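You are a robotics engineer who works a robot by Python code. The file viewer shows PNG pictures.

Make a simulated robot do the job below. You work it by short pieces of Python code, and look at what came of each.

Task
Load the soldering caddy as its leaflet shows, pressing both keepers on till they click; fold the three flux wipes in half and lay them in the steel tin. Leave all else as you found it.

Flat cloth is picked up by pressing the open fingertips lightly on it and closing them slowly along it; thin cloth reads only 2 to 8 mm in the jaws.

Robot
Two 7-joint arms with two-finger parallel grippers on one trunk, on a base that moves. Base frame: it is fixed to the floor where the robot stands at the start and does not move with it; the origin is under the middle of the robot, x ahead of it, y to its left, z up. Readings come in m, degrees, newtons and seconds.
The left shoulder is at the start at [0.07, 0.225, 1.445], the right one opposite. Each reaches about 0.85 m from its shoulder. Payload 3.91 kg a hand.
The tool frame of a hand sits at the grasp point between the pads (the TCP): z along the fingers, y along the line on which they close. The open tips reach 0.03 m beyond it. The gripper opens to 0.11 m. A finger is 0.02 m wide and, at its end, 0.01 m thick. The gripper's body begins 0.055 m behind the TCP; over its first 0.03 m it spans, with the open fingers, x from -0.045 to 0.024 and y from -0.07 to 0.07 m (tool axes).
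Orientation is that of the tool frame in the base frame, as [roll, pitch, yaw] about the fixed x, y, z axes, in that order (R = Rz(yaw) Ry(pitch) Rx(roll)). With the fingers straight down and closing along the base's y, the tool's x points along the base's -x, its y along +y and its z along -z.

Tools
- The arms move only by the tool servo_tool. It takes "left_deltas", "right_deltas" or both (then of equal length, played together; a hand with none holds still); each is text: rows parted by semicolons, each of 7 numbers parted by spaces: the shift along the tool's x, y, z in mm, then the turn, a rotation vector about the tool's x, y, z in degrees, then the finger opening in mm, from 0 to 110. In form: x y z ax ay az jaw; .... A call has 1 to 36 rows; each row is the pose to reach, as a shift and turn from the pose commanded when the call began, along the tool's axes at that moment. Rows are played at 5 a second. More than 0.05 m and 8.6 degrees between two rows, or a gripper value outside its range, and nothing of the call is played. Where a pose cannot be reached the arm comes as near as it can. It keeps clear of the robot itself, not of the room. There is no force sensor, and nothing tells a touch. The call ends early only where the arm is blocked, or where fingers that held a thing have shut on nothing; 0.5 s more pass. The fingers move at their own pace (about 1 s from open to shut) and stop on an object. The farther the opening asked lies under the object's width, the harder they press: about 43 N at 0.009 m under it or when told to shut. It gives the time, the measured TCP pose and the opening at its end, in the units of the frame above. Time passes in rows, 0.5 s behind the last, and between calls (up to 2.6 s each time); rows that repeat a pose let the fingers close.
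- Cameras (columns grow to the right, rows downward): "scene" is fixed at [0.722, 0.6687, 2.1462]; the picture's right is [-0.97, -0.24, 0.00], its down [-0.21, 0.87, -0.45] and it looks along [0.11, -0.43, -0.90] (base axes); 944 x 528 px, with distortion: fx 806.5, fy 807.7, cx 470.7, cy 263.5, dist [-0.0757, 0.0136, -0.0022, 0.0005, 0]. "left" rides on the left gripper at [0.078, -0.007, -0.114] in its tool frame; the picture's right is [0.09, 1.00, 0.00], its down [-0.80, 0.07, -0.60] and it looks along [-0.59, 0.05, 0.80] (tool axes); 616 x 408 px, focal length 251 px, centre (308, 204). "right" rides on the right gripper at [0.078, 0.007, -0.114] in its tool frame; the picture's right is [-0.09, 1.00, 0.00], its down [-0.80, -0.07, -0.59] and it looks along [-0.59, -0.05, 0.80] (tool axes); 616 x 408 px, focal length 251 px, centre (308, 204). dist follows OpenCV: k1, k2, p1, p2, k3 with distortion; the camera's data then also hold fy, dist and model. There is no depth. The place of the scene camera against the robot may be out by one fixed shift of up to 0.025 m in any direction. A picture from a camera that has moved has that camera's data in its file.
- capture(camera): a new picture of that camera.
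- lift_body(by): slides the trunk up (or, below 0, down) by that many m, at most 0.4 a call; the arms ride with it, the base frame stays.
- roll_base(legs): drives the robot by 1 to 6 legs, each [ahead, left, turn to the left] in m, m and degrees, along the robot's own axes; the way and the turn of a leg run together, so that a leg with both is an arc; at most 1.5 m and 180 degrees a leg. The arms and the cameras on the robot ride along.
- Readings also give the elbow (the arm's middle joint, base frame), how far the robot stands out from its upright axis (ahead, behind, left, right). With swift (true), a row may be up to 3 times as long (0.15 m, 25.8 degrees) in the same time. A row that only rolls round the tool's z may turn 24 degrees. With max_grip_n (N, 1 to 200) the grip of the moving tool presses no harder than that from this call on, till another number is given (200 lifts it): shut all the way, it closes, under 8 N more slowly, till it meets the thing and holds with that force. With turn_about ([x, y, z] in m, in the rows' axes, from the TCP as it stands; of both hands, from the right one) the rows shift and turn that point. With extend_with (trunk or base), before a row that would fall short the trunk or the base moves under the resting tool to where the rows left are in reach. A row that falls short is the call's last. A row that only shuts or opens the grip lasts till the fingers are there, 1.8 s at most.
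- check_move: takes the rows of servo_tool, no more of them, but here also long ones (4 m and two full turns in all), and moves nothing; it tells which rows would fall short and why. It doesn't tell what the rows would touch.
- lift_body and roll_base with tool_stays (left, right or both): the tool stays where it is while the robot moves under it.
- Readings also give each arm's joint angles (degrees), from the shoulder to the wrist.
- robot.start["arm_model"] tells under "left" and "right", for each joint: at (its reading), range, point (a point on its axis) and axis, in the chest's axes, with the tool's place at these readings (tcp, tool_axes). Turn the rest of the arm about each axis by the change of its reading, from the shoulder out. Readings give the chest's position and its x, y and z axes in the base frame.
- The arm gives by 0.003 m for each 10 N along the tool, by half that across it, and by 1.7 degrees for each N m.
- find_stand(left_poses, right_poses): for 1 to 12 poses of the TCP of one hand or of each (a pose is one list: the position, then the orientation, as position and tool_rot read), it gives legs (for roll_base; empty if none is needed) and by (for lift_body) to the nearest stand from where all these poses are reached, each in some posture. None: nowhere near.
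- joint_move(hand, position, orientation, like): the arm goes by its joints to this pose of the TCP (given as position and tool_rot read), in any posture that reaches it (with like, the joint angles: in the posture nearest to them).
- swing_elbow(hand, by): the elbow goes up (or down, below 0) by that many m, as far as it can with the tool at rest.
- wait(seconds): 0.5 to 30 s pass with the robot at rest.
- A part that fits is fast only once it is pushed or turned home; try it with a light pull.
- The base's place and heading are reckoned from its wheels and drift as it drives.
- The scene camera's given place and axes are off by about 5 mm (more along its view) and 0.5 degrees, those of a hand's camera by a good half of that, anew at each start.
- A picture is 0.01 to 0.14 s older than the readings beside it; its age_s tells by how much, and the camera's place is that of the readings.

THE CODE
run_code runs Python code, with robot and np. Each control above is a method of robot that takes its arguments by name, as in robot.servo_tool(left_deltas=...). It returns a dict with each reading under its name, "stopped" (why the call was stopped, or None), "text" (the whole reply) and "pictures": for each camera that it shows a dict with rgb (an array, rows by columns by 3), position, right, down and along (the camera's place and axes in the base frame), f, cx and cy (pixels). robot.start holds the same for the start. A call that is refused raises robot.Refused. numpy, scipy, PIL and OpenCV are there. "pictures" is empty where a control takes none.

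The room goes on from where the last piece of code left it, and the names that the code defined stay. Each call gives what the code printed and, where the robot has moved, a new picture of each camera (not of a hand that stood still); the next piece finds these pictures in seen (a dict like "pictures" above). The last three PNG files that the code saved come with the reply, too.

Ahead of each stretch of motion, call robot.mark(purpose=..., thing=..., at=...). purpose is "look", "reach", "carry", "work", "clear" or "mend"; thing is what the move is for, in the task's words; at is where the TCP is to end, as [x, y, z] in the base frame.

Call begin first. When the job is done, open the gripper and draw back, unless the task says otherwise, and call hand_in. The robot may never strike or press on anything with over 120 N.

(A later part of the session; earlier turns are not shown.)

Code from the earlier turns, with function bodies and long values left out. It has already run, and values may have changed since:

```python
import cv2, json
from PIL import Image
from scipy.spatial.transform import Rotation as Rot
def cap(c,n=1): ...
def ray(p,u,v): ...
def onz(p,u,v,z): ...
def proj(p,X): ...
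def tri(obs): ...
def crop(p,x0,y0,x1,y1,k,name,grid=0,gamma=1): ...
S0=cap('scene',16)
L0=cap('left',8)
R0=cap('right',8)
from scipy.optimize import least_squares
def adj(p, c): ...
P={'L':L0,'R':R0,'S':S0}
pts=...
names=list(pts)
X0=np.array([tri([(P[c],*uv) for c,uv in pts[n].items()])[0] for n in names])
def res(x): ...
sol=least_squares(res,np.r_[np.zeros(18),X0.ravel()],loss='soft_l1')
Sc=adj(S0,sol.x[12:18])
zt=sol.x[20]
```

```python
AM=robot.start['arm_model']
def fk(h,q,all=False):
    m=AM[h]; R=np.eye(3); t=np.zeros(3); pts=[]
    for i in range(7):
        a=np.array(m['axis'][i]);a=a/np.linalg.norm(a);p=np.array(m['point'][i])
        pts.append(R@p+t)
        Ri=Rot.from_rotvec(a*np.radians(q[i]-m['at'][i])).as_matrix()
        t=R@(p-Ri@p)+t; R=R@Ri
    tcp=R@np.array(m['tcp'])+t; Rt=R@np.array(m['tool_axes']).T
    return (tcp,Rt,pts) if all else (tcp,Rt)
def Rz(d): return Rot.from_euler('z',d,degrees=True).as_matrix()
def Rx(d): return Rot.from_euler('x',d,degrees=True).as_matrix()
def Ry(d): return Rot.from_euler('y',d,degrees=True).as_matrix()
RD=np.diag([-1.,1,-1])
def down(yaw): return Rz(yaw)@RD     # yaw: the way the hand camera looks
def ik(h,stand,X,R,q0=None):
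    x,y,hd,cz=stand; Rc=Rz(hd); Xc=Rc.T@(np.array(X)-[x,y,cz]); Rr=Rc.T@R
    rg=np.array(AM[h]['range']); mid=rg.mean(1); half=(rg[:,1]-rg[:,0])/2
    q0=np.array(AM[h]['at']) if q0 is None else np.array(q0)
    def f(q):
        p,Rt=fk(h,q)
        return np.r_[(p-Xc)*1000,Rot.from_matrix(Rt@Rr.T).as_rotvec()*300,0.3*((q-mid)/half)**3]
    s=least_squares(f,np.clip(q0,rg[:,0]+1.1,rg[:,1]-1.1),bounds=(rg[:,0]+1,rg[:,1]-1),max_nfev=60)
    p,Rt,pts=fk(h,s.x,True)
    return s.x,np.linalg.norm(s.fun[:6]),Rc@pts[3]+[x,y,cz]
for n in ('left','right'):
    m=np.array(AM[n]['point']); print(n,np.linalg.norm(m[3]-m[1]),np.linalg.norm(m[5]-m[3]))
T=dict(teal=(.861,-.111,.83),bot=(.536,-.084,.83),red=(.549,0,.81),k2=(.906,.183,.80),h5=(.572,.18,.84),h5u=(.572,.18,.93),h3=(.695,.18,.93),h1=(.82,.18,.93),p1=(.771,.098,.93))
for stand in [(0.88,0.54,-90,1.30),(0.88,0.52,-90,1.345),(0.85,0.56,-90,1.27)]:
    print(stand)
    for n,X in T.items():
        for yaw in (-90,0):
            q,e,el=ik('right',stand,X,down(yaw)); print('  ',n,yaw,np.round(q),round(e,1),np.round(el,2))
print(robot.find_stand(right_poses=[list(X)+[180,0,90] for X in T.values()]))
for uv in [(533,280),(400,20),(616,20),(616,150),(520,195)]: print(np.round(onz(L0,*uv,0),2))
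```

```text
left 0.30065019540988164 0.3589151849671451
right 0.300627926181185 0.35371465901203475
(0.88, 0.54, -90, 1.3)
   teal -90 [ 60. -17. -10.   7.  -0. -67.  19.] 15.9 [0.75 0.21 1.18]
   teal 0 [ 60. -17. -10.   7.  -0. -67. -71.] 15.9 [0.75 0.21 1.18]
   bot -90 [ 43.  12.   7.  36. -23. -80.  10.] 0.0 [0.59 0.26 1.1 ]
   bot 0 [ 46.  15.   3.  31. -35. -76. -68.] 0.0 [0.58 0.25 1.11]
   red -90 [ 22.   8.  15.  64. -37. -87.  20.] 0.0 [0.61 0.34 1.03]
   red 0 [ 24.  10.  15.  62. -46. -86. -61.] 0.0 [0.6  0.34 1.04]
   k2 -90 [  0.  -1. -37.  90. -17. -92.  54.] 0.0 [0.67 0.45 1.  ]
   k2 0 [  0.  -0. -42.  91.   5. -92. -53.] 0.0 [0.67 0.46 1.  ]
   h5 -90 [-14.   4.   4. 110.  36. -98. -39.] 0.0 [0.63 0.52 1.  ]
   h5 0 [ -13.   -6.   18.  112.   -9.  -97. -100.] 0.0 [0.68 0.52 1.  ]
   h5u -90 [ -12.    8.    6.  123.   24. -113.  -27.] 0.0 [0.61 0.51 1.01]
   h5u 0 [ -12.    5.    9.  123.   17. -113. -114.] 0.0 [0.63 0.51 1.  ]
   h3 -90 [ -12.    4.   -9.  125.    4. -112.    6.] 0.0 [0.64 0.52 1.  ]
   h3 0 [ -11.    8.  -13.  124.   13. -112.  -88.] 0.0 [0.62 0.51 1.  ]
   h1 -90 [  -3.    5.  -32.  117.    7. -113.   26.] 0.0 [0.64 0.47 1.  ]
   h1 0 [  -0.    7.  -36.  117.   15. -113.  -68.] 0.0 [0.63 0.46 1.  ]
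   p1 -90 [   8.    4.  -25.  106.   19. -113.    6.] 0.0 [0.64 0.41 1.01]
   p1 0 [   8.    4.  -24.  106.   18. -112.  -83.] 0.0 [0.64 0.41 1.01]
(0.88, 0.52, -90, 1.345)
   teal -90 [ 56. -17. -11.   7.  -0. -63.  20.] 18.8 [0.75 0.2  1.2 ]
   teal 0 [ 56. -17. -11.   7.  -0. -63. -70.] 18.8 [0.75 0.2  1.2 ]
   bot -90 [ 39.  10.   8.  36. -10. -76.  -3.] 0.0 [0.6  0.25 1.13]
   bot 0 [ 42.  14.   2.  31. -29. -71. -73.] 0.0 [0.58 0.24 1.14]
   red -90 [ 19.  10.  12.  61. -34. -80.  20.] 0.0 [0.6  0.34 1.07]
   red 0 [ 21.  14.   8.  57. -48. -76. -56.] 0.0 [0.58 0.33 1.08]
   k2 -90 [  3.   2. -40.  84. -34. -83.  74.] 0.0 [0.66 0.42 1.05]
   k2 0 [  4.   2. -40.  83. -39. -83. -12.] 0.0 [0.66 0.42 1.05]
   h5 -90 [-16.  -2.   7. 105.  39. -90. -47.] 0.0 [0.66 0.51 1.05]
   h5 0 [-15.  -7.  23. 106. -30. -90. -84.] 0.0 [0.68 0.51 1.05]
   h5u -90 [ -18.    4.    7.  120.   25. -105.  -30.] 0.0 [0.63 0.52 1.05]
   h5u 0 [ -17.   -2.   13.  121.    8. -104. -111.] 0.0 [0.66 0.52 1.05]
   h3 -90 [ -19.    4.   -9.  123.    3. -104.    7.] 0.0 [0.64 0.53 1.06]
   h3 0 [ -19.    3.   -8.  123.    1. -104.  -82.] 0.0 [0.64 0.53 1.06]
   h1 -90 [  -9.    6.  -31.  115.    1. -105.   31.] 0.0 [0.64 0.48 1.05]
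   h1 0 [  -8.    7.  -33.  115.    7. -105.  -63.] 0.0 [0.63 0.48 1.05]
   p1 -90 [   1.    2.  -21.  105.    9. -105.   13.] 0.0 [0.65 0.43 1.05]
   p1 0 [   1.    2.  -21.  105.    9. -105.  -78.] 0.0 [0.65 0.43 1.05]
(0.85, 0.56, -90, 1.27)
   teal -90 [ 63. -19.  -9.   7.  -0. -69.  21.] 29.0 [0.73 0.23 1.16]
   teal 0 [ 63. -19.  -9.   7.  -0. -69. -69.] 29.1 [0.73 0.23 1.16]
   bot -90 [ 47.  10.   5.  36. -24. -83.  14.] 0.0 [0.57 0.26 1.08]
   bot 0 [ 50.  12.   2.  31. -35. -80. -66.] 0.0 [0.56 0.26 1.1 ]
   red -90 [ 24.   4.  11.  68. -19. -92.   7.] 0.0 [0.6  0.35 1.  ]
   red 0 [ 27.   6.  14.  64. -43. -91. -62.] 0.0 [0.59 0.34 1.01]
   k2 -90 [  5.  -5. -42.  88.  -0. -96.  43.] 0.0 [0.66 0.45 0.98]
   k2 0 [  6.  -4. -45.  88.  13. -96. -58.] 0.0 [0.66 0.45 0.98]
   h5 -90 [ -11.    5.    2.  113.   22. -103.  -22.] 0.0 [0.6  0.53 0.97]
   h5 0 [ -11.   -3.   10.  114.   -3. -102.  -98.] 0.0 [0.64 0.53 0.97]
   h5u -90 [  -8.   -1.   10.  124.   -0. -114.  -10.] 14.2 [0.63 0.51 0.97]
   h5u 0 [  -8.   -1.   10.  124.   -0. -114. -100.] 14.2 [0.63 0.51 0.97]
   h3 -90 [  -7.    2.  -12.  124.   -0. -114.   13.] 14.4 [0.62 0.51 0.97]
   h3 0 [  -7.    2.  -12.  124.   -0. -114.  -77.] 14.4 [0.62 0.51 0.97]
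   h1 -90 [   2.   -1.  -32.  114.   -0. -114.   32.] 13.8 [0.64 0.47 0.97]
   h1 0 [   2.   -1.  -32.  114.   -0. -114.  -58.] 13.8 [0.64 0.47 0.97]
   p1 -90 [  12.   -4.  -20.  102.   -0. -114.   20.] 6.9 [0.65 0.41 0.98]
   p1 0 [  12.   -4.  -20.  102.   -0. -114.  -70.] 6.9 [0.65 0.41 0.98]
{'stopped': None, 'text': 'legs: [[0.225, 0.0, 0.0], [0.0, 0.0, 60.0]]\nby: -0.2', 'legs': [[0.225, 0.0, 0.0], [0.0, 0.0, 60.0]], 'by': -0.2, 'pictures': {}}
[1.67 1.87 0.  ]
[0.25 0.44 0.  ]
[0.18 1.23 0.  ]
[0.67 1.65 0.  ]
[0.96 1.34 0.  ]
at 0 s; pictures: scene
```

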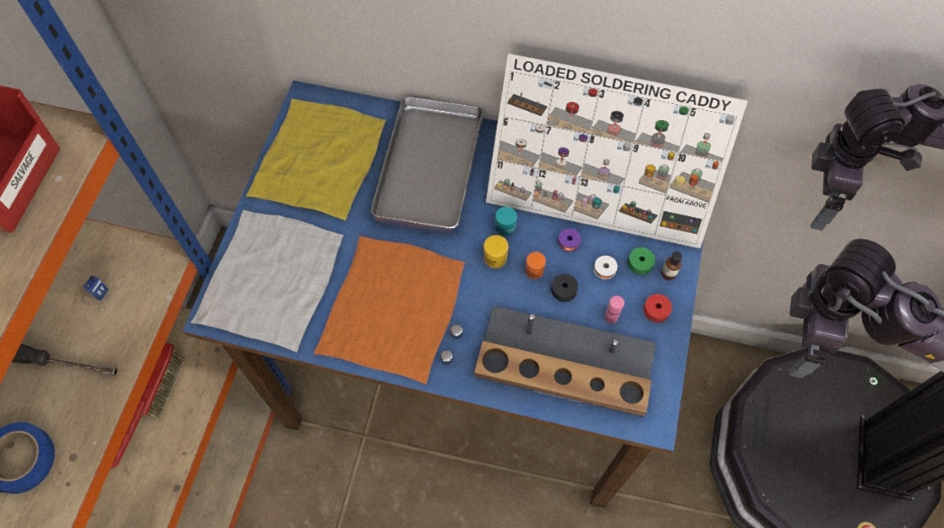

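```python
def twist(dx,dy,th):
    t=np.radians(th)
    if abs(t)<1e-6: return [dx,dy,0]
    v=(Rz(-th/2)@[dx,dy,0])/(2*np.sin(t/2)/t); return [float(v[0]),float(v[1]),th]
print('column front',onz(Sc,862,420,.25),onz(Sc,862,485,.25))
def show(r):
    print({k:v for k,v in r.items() if k not in('pictures','text')})
robot.mark(purpose='reach',thing='red spool (stand at the soldering caddy)',at=[0.747,0.127,1.01])
r=robot.roll_base(legs=[[0.2,0.6,0],twist(0.72,-0.14,-90.3)])
show(r)
```

```text
column front [-0.05639944 -0.07892771  0.25      ] [-0.06268107  0.08168526  0.25      ]
{'stopped': None, 't': 7.4, 'left_position': [0.9654, 0.0229, 1.0419], 'left_tool_rot': [-180.0, -0.2, 82.8], 'left_finger_gap': 0.1099, 'left_joint angles': [-12.2, -0.4, -16.9, 118.4, -13.3, -107.2, 29.1], 'left_elbow': [1.115, 0.342, 1.148], 'right_position': [0.6904, 0.0835, 1.0108], 'right_tool_rot': [180.0, -0.1, 82.9], 'right_finger_gap': 0.1099, 'right_joint angles': [-21.4, -5.0, -1.0, 121.1, -27.6, -100.8, 26.3], 'right_elbow': [0.708, 0.438, 1.159], 'trunk travel left (down, up)': [-0.94, 0.0], 'robot x, y, heading': [0.9032, 0.3922, -97.4], 'stands out': [0.41, 0.26, 0.28, 0.28], 'chest position': [0.903, 0.3882, 1.4448], 'chest axes': [[-0.1234, -0.9924, -0.0036], [0.9924, -0.1234, -0.0007], [0.0002, -0.0036, 1.0]], 'cut short': 'leg 2'}
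at 7 s; pictures: scene, right, left
```

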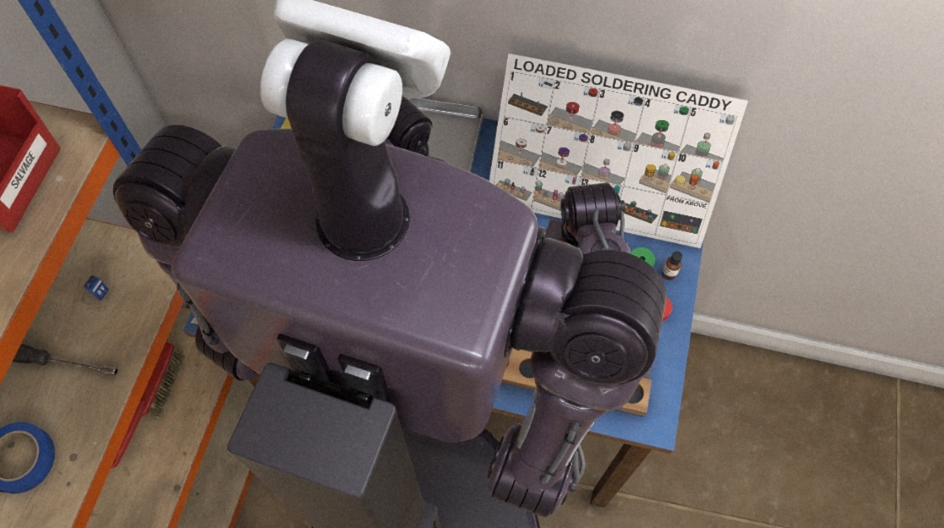

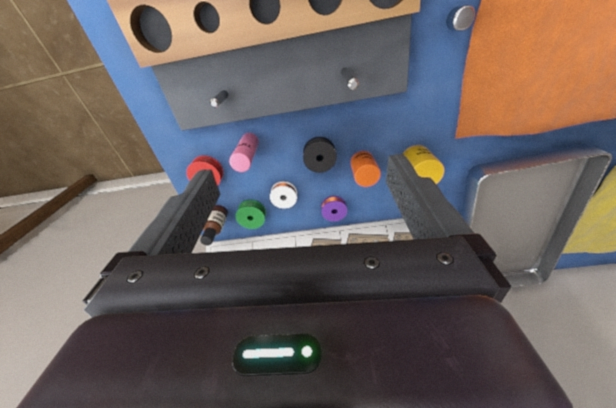

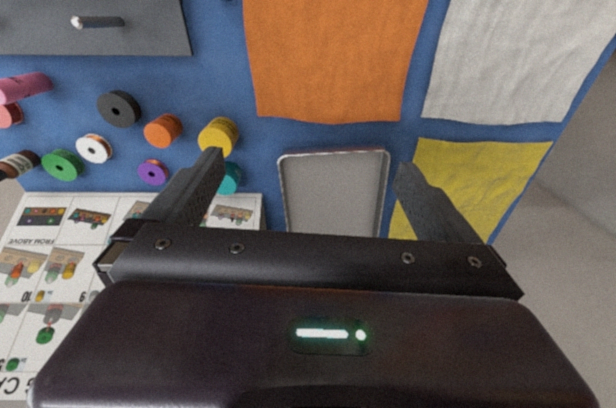

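```python
print(r['text'])
S1=cap('scene',8); L1=cap('left',8); R1=cap('right',8)
d=np.abs(S1['f32']-S0['f32']).mean(2)
Image.fromarray(np.clip(d*4,0,255).astype(np.uint8)).save('a.png')
crop(R1,100,0,500,260,3,'b.png',20)
crop(L1,0,0,616,300,2,'c.png',20)
```

```text
t: 7.4
left_position: [0.9654, 0.0229, 1.0419]
left_tool_rot: [-180.0, -0.2, 82.8]
left_finger_gap: 0.1099
left_joint angles: [-12.2, -0.4, -16.9, 118.4, -13.3, -107.2, 29.1]
left_elbow: [1.115, 0.342, 1.148]
right_position: [0.6904, 0.0835, 1.0108]
right_tool_rot: [180.0, -0.1, 82.9]
right_finger_gap: 0.1099
right_joint angles: [-21.4, -5.0, -1.0, 121.1, -27.6, -100.8, 26.3]
right_elbow: [0.708, 0.438, 1.159]
trunk travel left (down, up): [-0.94, 0.0]
robot x, y, heading: [0.9032, 0.3922, -97.4]
stands out: [0.41, 0.26, 0.28, 0.28]
chest position: [0.903, 0.3882, 1.4448]
chest axes: [[-0.1234, -0.9924, -0.0036], [0.9924, -0.1234, -0.0007], [0.0002, -0.0036, 1.0]]
cut short: leg 2
at 7 s; pictures: a.png, b.png, c.png
```

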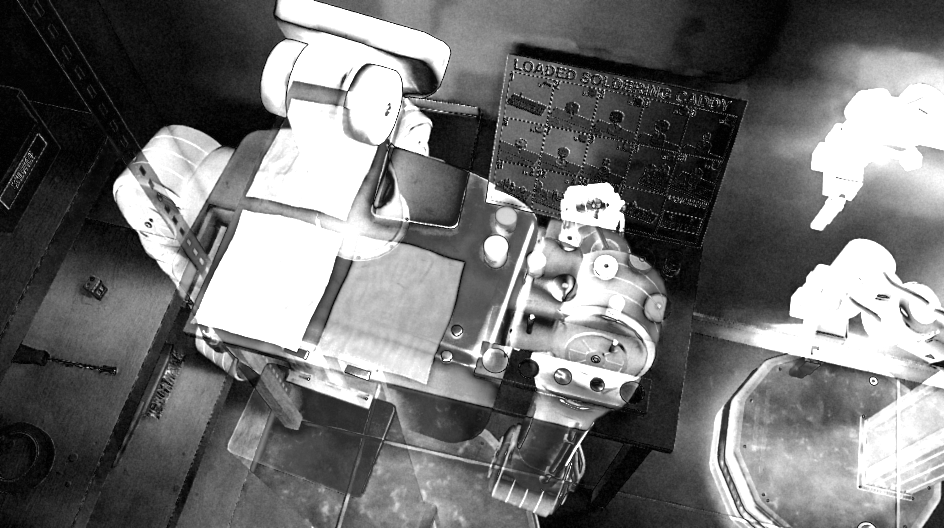

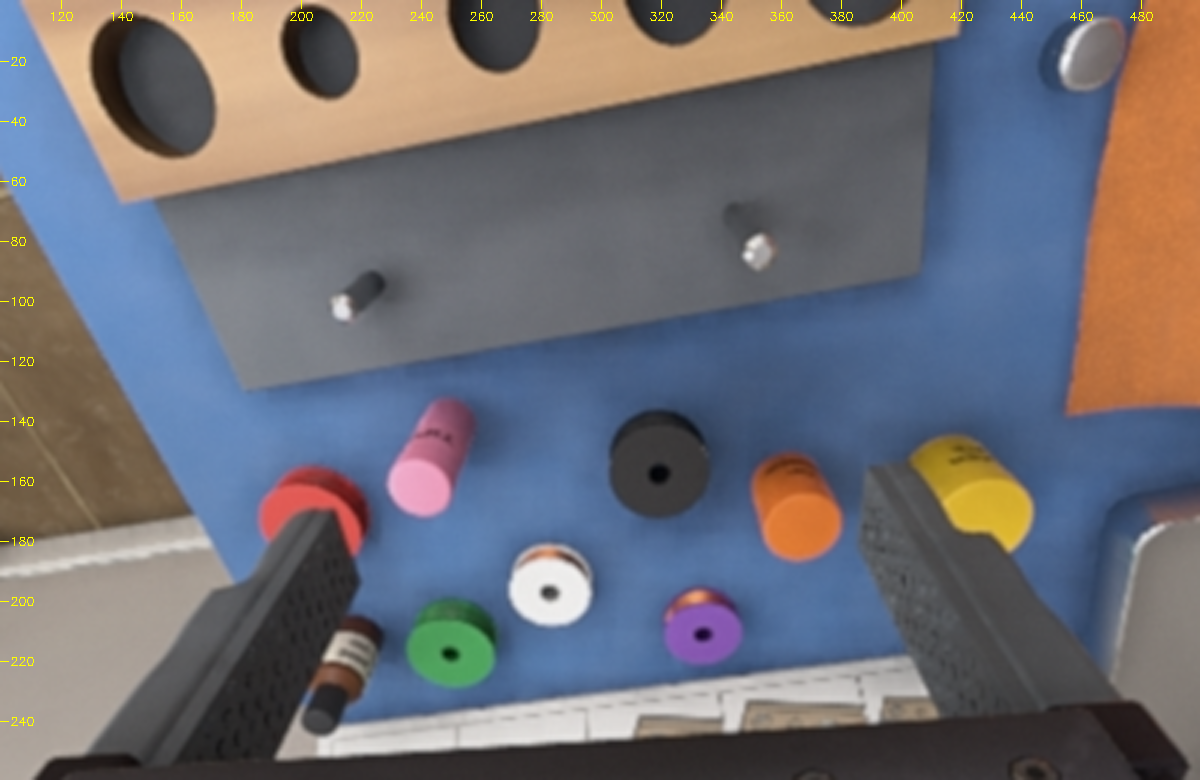

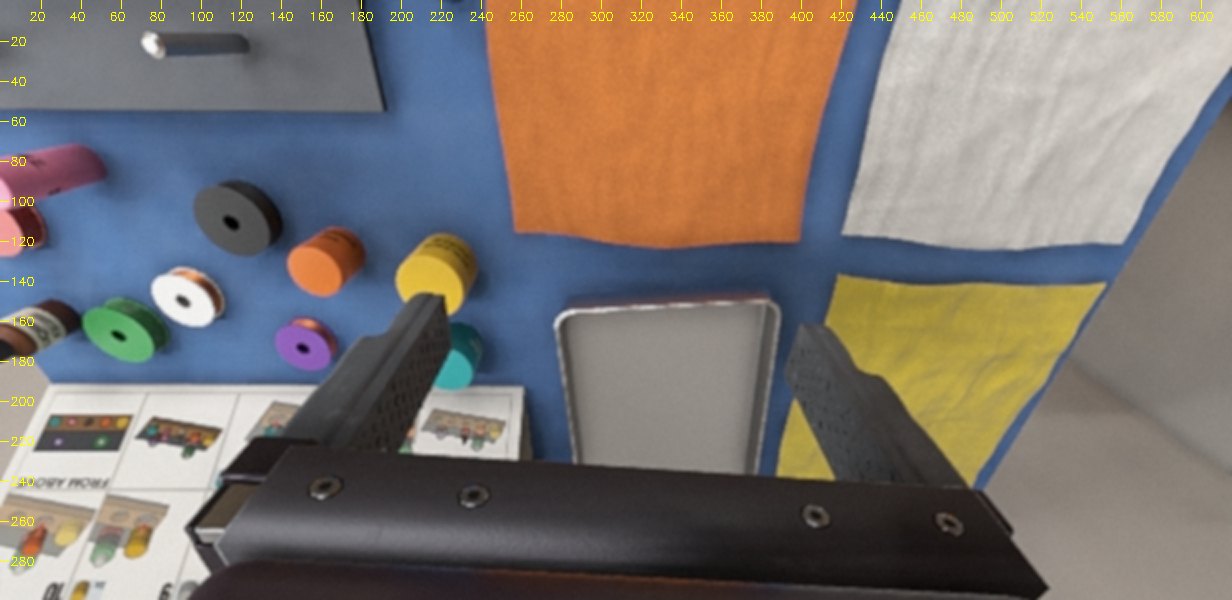

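```python
def sheet(items,name,k=8,cols=4,half=20,gamma=1):
    tiles=[]
    for p,u,v in items:
        x0=int(np.clip(round(u)-half,0,p['rgb'].shape[1]-2*half));y0=int(np.clip(round(v)-half,0,p['rgb'].shape[0]-2*half))
        tiles.append(crop(p,x0,y0,x0+2*half,y0+2*half,k,'/tmp/t.png',5 if half<=20 else 10,gamma))
    while len(tiles)%cols: tiles.append(np.zeros_like(tiles[0]))
    Image.fromarray(np.vstack([np.hstack(tiles[i:i+cols]) for i in range(0,len(tiles),cols)])).save(name)
sheet([(R0,210,182),(R0,395,168),(L0,218,160),(L0,402,173),(R1,210,182),(R1,395,168),(L1,218,160),(L1,402,173)],'a.png',k=10,gamma=.6)
sheet([(R1,135,276),(R1,201,272),(R1,371,262),(R1,444,258),(L1,162,243),(L1,236,247),(L1,407,257),(L1,474,261)],'b.png',k=12,half=14,gamma=.6)
```

```text
at 7 s; pictures: a.png, t.png, b.png
```

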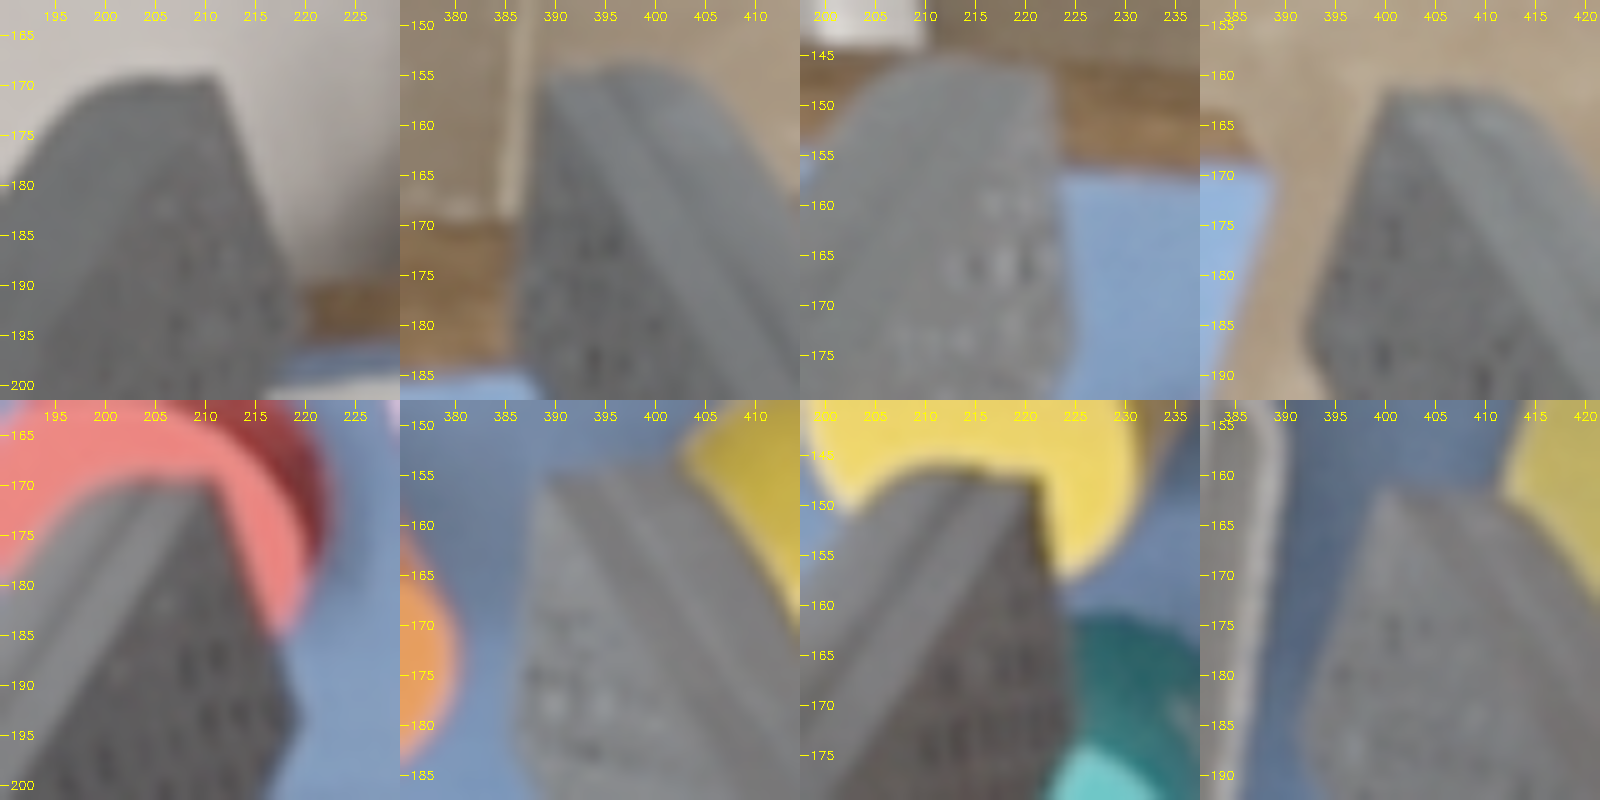

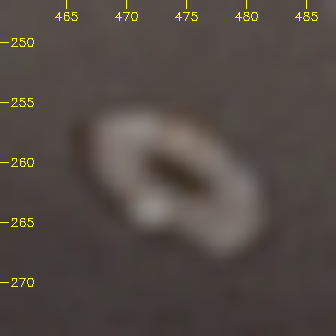

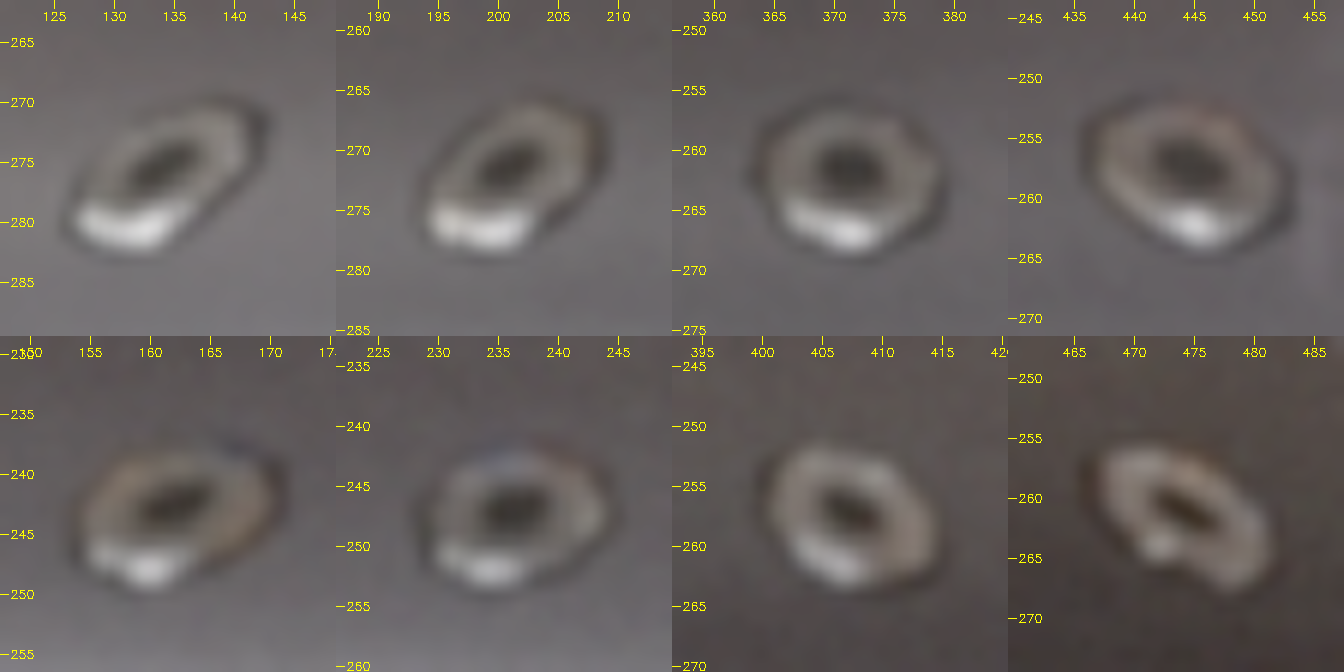

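```python
from scipy.ndimage import map_coordinates, gaussian_filter
from scipy.sparse import lil_matrix
def pose(r,h): return np.array(r[h+'_position']),Rot.from_euler('xyz',r[h+'_tool_rot'],degrees=True).as_matrix()
def camR(p):
    R=np.stack([p['right'],p['down'],p['along']],1);U,_,Vt=np.linalg.svd(R);return U@Vt
# nominal camera in tool frame
NOM={}
for h,ps in (('left',[(L0,robot.start),(L1,r)]),('right',[(R0,robot.start),(R1,r)])):
    for p,rr in ps:
        X,R=pose(rr,h); print(h,np.round(R.T@(p['position']-X),4),np.round((R.T@camR(p)).T,4).tolist())
print(robot.capture(camera='right').keys())
```

```text
left [ 0.0794 -0.0074 -0.114 ] [[0.0887, 0.9961, 0.0024], [-0.801, 0.0728, -0.5943], [-0.5921, 0.0508, 0.8043]]
left [ 0.0775 -0.0078 -0.1138] [[0.0892, 0.996, 0.0016], [-0.7992, 0.0725, -0.5967], [-0.5944, 0.0519, 0.8025]]
right [ 0.0777  0.0066 -0.1124] [[-0.0883, 0.9961, 0.0022], [-0.8016, -0.0698, -0.5938], [-0.5913, -0.0542, 0.8046]]
right [ 0.0777  0.0074 -0.1123] [[-0.088, 0.9961, 0.0009], [-0.7997, -0.0701, -0.5963], [-0.5939, -0.0532, 0.8028]]
dict_keys(['stopped', 'text', 'taken', 'pictures'])
at 7 s; pictures: none, as the robot has not moved
```

```python
NOM={'right':dict(position=np.array([.078,.007,-.1135]),right=np.array([-.0882,.9961,.0015]),down=np.array([-.8007,-.070,-.595]),along=np.array([-.5926,-.0537,.8037]),f=251.2,cx=308.,cy=204.),
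     'left':dict(position=np.array([.078,-.007,-.114]),right=np.array([.089,.996,.002]),down=np.array([-.800,.0726,-.5955]),along=np.array([-.5933,.0513,.8034]),f=251.2,cx=308.,cy=204.)}
FR={'L0':dict(p=L0,cam='left',st=0),'R0':dict(p=R0,cam='right',st=0),'S0':dict(p=S0,cam='scene',st=0),
    'L1':dict(p=L1,cam='left',st=1),'R1':dict(p=R1,cam='right',st=1)}
PT={'A':dict(L0=(388,169.5),R0=(585.5,171),S0=(674.5,449.5)),
'h5':dict(L0=(338.2,218.2),R0=(525,229.2),S0=(631.2,391.9),R1=(150.3,27.7)),
'plate1':dict(L0=(279.3,193.7),S0=(654.8,341.3),R1=(180.7,129)),
'plate2':dict(S0=(493,305.8),R1=(405.8,90.5),L1=(191.7,55)),
'w1':dict(L0=(358,205.5),R0=(551,214.5),S0=(646,412)),
'w2':dict(L0=(323.5,204),R0=(513,215.5),S0=(650.5,379.3),R1=(139.7,66.8)),
'w3':dict(S0=(482.3,340.2),R1=(419,11.5)),
'h4':dict(R0=(511.2,254),S0=(596.8,383.5),R1=(206,16.4)),
'red':dict(L0=(240,198),S0=(658.2,305.6)),
'black':dict(S0=(564.6,284.8),R1=(319,157.1),L1=(115.2,110.8)),
'white':dict(S0=(605.7,265.2),R1=(282.7,197),L1=(91.2,149.8)),
'green':dict(S0=(641.7,258.3),R1=(249.6,217.2),L1=(59,167.2)),
'purple':dict(S0=(569.3,237.5),R1=(333.7,211),L1=(151.2,173.4)),
'pink':dict(S0=(616.5,301.5),R1=(239.5,162)),
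'orange':dict(S0=(535.6,259.6),R1=(366.7,176),L1=(158,132)),
'p1':dict(S0=(531.4,316.6),R1=(352,83.3),L1=(76,22)),
'p2':dict(S0=(614.8,341.7),R1=(213.5,102)),
'k1':dict(S0=(456.2,329.8),R1=(463.5,17.5)),
'bot':dict(S0=(676,256.3),R1=(206,238.5)),
'O2':dict(S0=(463.8,261.5),R1=(455,137.8),L1=(256.3,115.5)),
'O1':dict(S0=(358.7,235.2),L1=(399,120)),'W2':dict(S0=(342.7,234.3),L1=(420,116.3)),'W1':dict(S0=(242,209),L1=(559,121)),
'Y3':dict(S0=(345,219.8),L1=(418,136.3)),'Y4':dict(S0=(245,195.5),L1=(553,141)),
'lc':dict(L0=(148,155),R0=(331,193),S0=(700.3,247.5),L1=(24,190.5)),'lc2':dict(S0=(485.5,201.5),L1=(261,192.5)),
'fp':dict(L0=(120.5,186.5),S0=(690.7,219.9),L1=(29,220)),'fg':dict(L0=(128.5,205),S0=(671.6,216),L1=(73,220)),
'o10':dict(L0=(11,222.5),S0=(714.8,164.5)),'y9':dict(L0=(47,267),S0=(670.8,155.3)),'g4':dict(L0=(4.5,311.5),S0=(661.5,124))}
PT['fp'].pop('L1');PT['fg'].pop('L1')
FING={'right':[(211.2,168.9),(219.8,193.7),(388.6,155.0),(386.0,180.0)],'left':[(222.2,146.9),(225.3,171.5),(399.4,161.3),(391.5,186.0)]}
SCR={'right':[(134.4,275.4),(201.0,271.5),(371.3,261.6),(444.7,257.3)],'left':[(162.2,242.5),(236.3,247.0),(407.2,257.0),(474.2,260.8)]}
CIR={}   # name -> {frame: edge points}
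V={'c_left':np.zeros(6),'c_right':np.zeros(6),'c_scene':sol.x[12:18].copy(),'st0':np.zeros(3),'fing':np.array([.01,-.01,.055,.03]),'scr':np.array([.02,.03,.055,-.06])}
PRI={'c_left':(np.zeros(6),np.r_[[.003]*3,[.005]*3]),'c_right':(np.zeros(6),np.r_[[.003]*3,[.005]*3]),'c_scene':(np.zeros(6),np.r_[[.015]*3,[.008]*3]),
     'fing':(np.array([.01,-.01,.055,.03]),np.array([.0005,.0005,.0003,.0007])),'st0':(np.zeros(3),np.array([.05,.05,.05]))}
def cam(n,V_=None):
    V_=V if V_ is None else V_
    f=FR[n]; c=V_['c_'+f['cam']]+(V_['n_'+n] if 'n_'+n in V_ else 0)
    q=adj(f['p'],c)
    k='st%d'%f['st']
    if k in V_:
        x,y,a=V_[k]; R=Rz(np.degrees(a)); c0=np.array([.8,0,0])
        q['position']=R@(q['position']-c0)+c0+[x,y,0]
        for kk in('right','down','along'): q[kk]=R@q[kk]
    return q
def rays(p,uv):
    uv=np.atleast_2d(uv).astype(float)
    if 'dist' in p:
        K=np.array([[p['f'],0,p['cx']],[0,p['fy'],p['cy']],[0,0,1]])
        xy=cv2.undistortPoints(uv[:,None,:].copy(),K,np.array(p['dist']))[:,0]
    else: xy=(uv-[p['cx'],p['cy']])/p['f']
    return xy[:,:1]*p['right']+xy[:,1:]*p['down']+p['along']
def onzs(p,uv,z):
    d=rays(p,uv); return p['position']+d*((z-p['position'][2])/d[:,2:3])
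def circ_res(p,uv,c):
    X=onzs(p,uv,c[2]); d=X[:,:2]-c[:2]; n=np.linalg.norm(d,axis=1)
    return (n-c[3])*p['f']/((c[:3]-p['position'])@p['along'])
def BA(verbose=True,fix=()):
    for n,f in FR.items():
        if f['cam']!='scene' and 'n_'+n not in V: V['n_'+n]=np.zeros(6); PRI['n_'+n]=(np.zeros(6),np.r_[[.0006]*3,[.0015]*3])
    for n,o in PT.items():
        if 'p_'+n not in V: V['p_'+n]=tri([(cam(c),*uv) for c,uv in o.items()])[0]
    keys=[k for k in V if k not in fix]; off=np.cumsum([0]+[len(V[k]) for k in keys]); idx={k:slice(off[i],off[i+1]) for i,k in enumerate(keys)}
    def ck(c): return ['c_'+FR[c]['cam'],'n_'+c,'st%d'%FR[c]['st']]
    def f(x,lab=False):
        W=dict(V); W.update({k:x[idx[k]] for k in keys}); C={n:cam(n,W) for n in FR}; out=[]
        for n,o in PT.items():
            for c,uv in o.items(): out.append((('p',n,c),(proj(C[c],W['p_'+n])[0]-uv)/0.5,['p_'+n]+ck(c)))
        for n,o in CIR.items():
            for c,uv in o.items(): out.append((('c',n,c),circ_res(C[c],uv,W['o_'+n])/0.8,['o_'+n]+ck(c)))
        a,b,g,z=W['fing']; sx,y1,y2,sz=W['scr']
        for h in('left','right'):
            q=adj(NOM[h],W['c_'+h])
            out.append((('fing',h),(proj(q,[[a,-g,z],[b,-g,z],[a,g,z],[b,g,z]])-FING[h]).ravel()/0.4,['fing','c_'+h]))
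            out.append((('scr',h),(proj(q,[[sx,-y2,sz],[sx,-y1,sz],[sx,y1,sz],[sx,y2,sz]])-SCR[h]).ravel()/0.5,['scr','c_'+h]))
        for k,(m,s) in PRI.items():
            if k in W: out.append((('pri',k),(W[k]-m)/s,[k]))
        return out if lab else np.concatenate([o[1] for o in out])
    x0=np.concatenate([V[k] for k in keys]); o=f(x0,True); Sp=np.zeros((sum(len(a[1]) for a in o),len(x0)),bool); i=0
    for a in o:
        for k in a[2]:
            if k in idx: Sp[i:i+len(a[1]),idx[k]]=1
        i+=len(a[1])
    from scipy.optimize._numdiff import approx_derivative,group_columns
    from scipy.sparse import csr_matrix
    Ss=csr_matrix(Sp); g=group_columns(Ss); x=x0.copy()
    for it in range(12):
        rr=f(x); J=approx_derivative(f,x,method='2-point',abs_step=1e-6,sparsity=(Ss,g)).toarray()
        w=1/np.sqrt(np.sqrt(1+(rr/1.5)**2)); H=(J*w[:,None]).T@(J*w[:,None])+np.eye(len(x))*1e1
        dx=-np.linalg.solve(H,(J*w[:,None]).T@(rr*w)); x=x+dx
        if np.abs(dx).max()<2e-5: break
    for k in keys: V[k]=x[idx[k]].copy()
    sd=np.sqrt(np.diag(np.linalg.inv(H))); global SD; SD={k:sd[idx[k]] for k in keys}
    if verbose:
        for a in f(x,True):
            if np.sqrt(np.mean(a[1]**2))>1.6: print('big',a[0],np.round(a[1][:8],1))
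        for k in keys:
            if k[:2] not in('p_','n_'): print(k,np.round(V[k]*1000,1),'+-',np.round(SD[k]*1000,1))
BA()
for k in V:
    if k[:2]=='p_': print(k,np.round(V[k],4))
```

```text
big ('p', 'orange', 'L1') [-0.3  5.9]
c_left [-2.3  0.2  1.5 -4.3  3.3  2.2] +- [0.3 0.7 1.  2.9 1.9 1.3]
c_right [ 3.9 -3.2  0.7  3.1  7.9  0.1] +- [0.4 0.7 1.  2.9 2.  1.3]
c_scene [ 2.6 -8.9 24.1  5.1 -5.4  0. ] +- [7.2 6.3 5.4 4.4 4.  3.2]
st0 [-19.3  -0.9 -41.8] +- [3.2 1.8 3.6]
fing [ 9.1 -9.1 55.2 29.8] +- [0.4 0.5 0.3 0.7]
scr [ 23.8  24.4  44.5 -64. ] +- [1.1 0.5 0.9 1.2]
p_A [0.4672 0.2632 0.7798]
p_h5 [0.5543 0.1868 0.8078]
p_plate1 [0.5204 0.079  0.7868]
p_plate2 [0.8172 0.0657 0.7857]
p_w1 [0.5256 0.2168 0.8073]
p_w2 [0.523  0.1575 0.8073]
p_w3 [0.8215 0.1441 0.8084]
p_h4 [0.6141 0.1837 0.8088]
p_red [0.5238 0.0125 0.7986]
p_black [0.6959 0.0048 0.7983]
p_white [ 0.6271 -0.0524  0.7943]
p_green [ 0.5636 -0.0778  0.7983]
p_purple [ 0.7019 -0.097   0.7941]
p_pink [0.6037 0.0424 0.8472]
p_orange [ 0.7559 -0.023   0.8221]
p_p1 [0.7439 0.1034 0.8572]
p_p2 [0.5955 0.1101 0.8299]
p_k1 [0.8718 0.1287 0.7953]
p_bot [ 0.5096 -0.0659  0.8485]
p_O2 [ 0.887  -0.0131  0.7834]
p_O1 [ 1.0947 -0.0265  0.7873]
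p_W2 [ 1.1254 -0.023   0.7853]
p_W1 [ 1.3347 -0.0387  0.7833]
p_Y3 [ 1.1287 -0.0531  0.7871]
p_Y4 [ 1.3367 -0.0671  0.789 ]
p_lc [ 0.4556 -0.1295  0.784 ]
p_lc2 [ 0.873  -0.15    0.7818]
p_fp [ 0.4864 -0.1569  0.8318]
p_fg [ 0.5221 -0.1585  0.8312]
p_o10 [ 0.4722 -0.215   0.9346]
p_y9 [ 0.5512 -0.2188  0.9345]
p_g4 [ 0.5798 -0.2478  0.9821]
at 7 s; pictures: none, as the robot has not moved
```

```python
def edges(p,c,w=2.0,n=40,arc=None,thr=4,mask=None):
    im=p['f32']; th=np.linspace(0,2*np.pi,n,endpoint=False)
    if arc is not None: th=np.radians(np.linspace(arc[0],arc[1],n))
    ring=lambda t,r:np.stack([c[0]+r*np.cos(t),c[1]+r*np.sin(t),np.full(len(t),c[2])],1)
    if (ring(th,c[3])-p['position']).dot(p['along']).min()<.03: return np.zeros((0,2))
    uv=proj(p,ring(th,c[3])); tg=proj(p,ring(th+.01,c[3]))-uv; nn=np.stack([tg[:,1],-tg[:,0]],1); nn/=np.linalg.norm(nn,axis=1)[:,None]
    s=np.arange(-w-.75,w+.76,.25); out=[]
    for a,b in zip(uv,nn):
        if not(4<a[0]<im.shape[1]-4 and 3<a[1]<im.shape[0]-4): continue
        if mask is not None and mask[int(a[1]),int(a[0])]: continue
        t=np.array([b[1],-b[0]]); pr=0
        for o in(-.7,0,.7):
            q=a+o*t+s[:,None]*b
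            pr=pr+np.stack([map_coordinates(im[:,:,k],[q[:,1],q[:,0]],order=1) for k in range(3)],1)/3
        g=np.linalg.norm(pr[4:]-pr[:-4],axis=1); ss=s[2:-2]; i=g.argmax()
        if i in(0,len(g)-1) or g[i]<thr: continue
        lo=max(i-4,0);hi=min(i+5,len(g)); ww=np.clip(g[lo:hi]-.7*g[i],0,None)
        out.append(a+b*(ww@ss[lo:hi])/ww.sum())
    return np.array(out).reshape(-1,2)
def handmask(h,gap):
    q=adj(NOM[h],V['c_'+h]); m=np.zeros((408,616),np.uint8); g=gap/2
    for sg in(-1,1):
        for box in ([(x,sg*y,z) for x in(-.0095,.0095) for y in(g,g+.011) for z in(.03,0)],[(x,sg*y,z) for x in(-.012,.012) for y in(g,g+.016) for z in(.008,-.055)]):
            cv2.fillConvexPoly(m,cv2.convexHull(proj(q,box).astype(np.int32)),1)
    cv2.fillConvexPoly(m,cv2.convexHull(np.r_[proj(q,[(.023,-.07,-.055),(.023,.07,-.055)]),[[0,408],[616,408]]].astype(np.int32)),1)
    return cv2.dilate(m,np.ones((7,7),np.uint8))
for n in('L0','R0','L1','R1'): FR[n]['mask']=handmask(FR[n]['cam'],.11)
def overlay(n,name,box=None,k=3,names=None):
    p=cam(n); H,W=p['rgb'].shape[:2]; x0,y0,x1,y1=box or (0,0,W,H); a=crop(p,x0,y0,x1,y1,k,name,20)
    for o in (names or CIR):
        c=V['o_'+o]; t=np.linspace(0,2*np.pi,60)
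        X=np.stack([c[0]+c[3]*np.cos(t),c[1]+c[3]*np.sin(t),0*t+c[2]],1)
        if (X-p['position']).dot(p['along']).min()<.03: continue
        uv=(proj(p,X)-[x0,y0]+.5)*k-.5
        cv2.polylines(a,[(uv*16).astype(np.int32)],True,(0,255,255),1,cv2.LINE_AA,4)
        for e in CIR.get(o,{}).get(n,[]): cv2.circle(a,tuple((((e-[x0,y0]+.5)*k-.5)*16).astype(int)),16,(255,0,0),-1,cv2.LINE_AA,4)
    Image.fromarray(a).save(name)
def addc(o,frames,w=2.0,**kw):
    for n in frames:
        p=cam(n); c=V['o_'+o].copy()
        e=edges(p,c,w,mask=FR[n].get('mask'),**kw)
        if len(e)>=10: CIR.setdefault(o,{})[n]=e
        else: CIR.get(o,{}).pop(n,None)
S=cam('S0')
ini=dict(red=(V['p_red'],.0235),black=(V['p_black'],.0235),green=(V['p_green'],.0235),white=(V['p_white'],.021),purple=(V['p_purple'],.021),pink=(V['p_pink'],.012),
 orange=(onz(S,535.6,259.6,.824),.0172),yellow=(onz(S,495.6,245,.828),.022),teal=(onz(S,505.8,215.8,.826),.0198),bot=(V['p_bot'],.009),
 h5=(V['p_h5'],.02),h4=(V['p_h4'],.0125),h3=(onz(S,562.7,376,.808),.015),h2=(onz(S,528.7,368,.808),.0175),h1=(onz(S,495,360,.808),.0225),
 k1=(V['p_k1'],.010),k2=(onz(S,446,355.5,.7953),.010))
for o,(X,rad) in ini.items(): V['o_'+o]=np.r_[X,rad]; PRI['o_'+o]=(V['o_'+o].copy(),np.array([.02,.02,.006,.003])); addc(o,FR,2.5)
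overlay('R1','a.png',(100,0,500,260)); overlay('S0','b.png',(420,190,720,440),4); overlay('L1','c.png',(0,0,300,200),4)
```

```text
at 7 s; pictures: a.png, b.png, c.png
```

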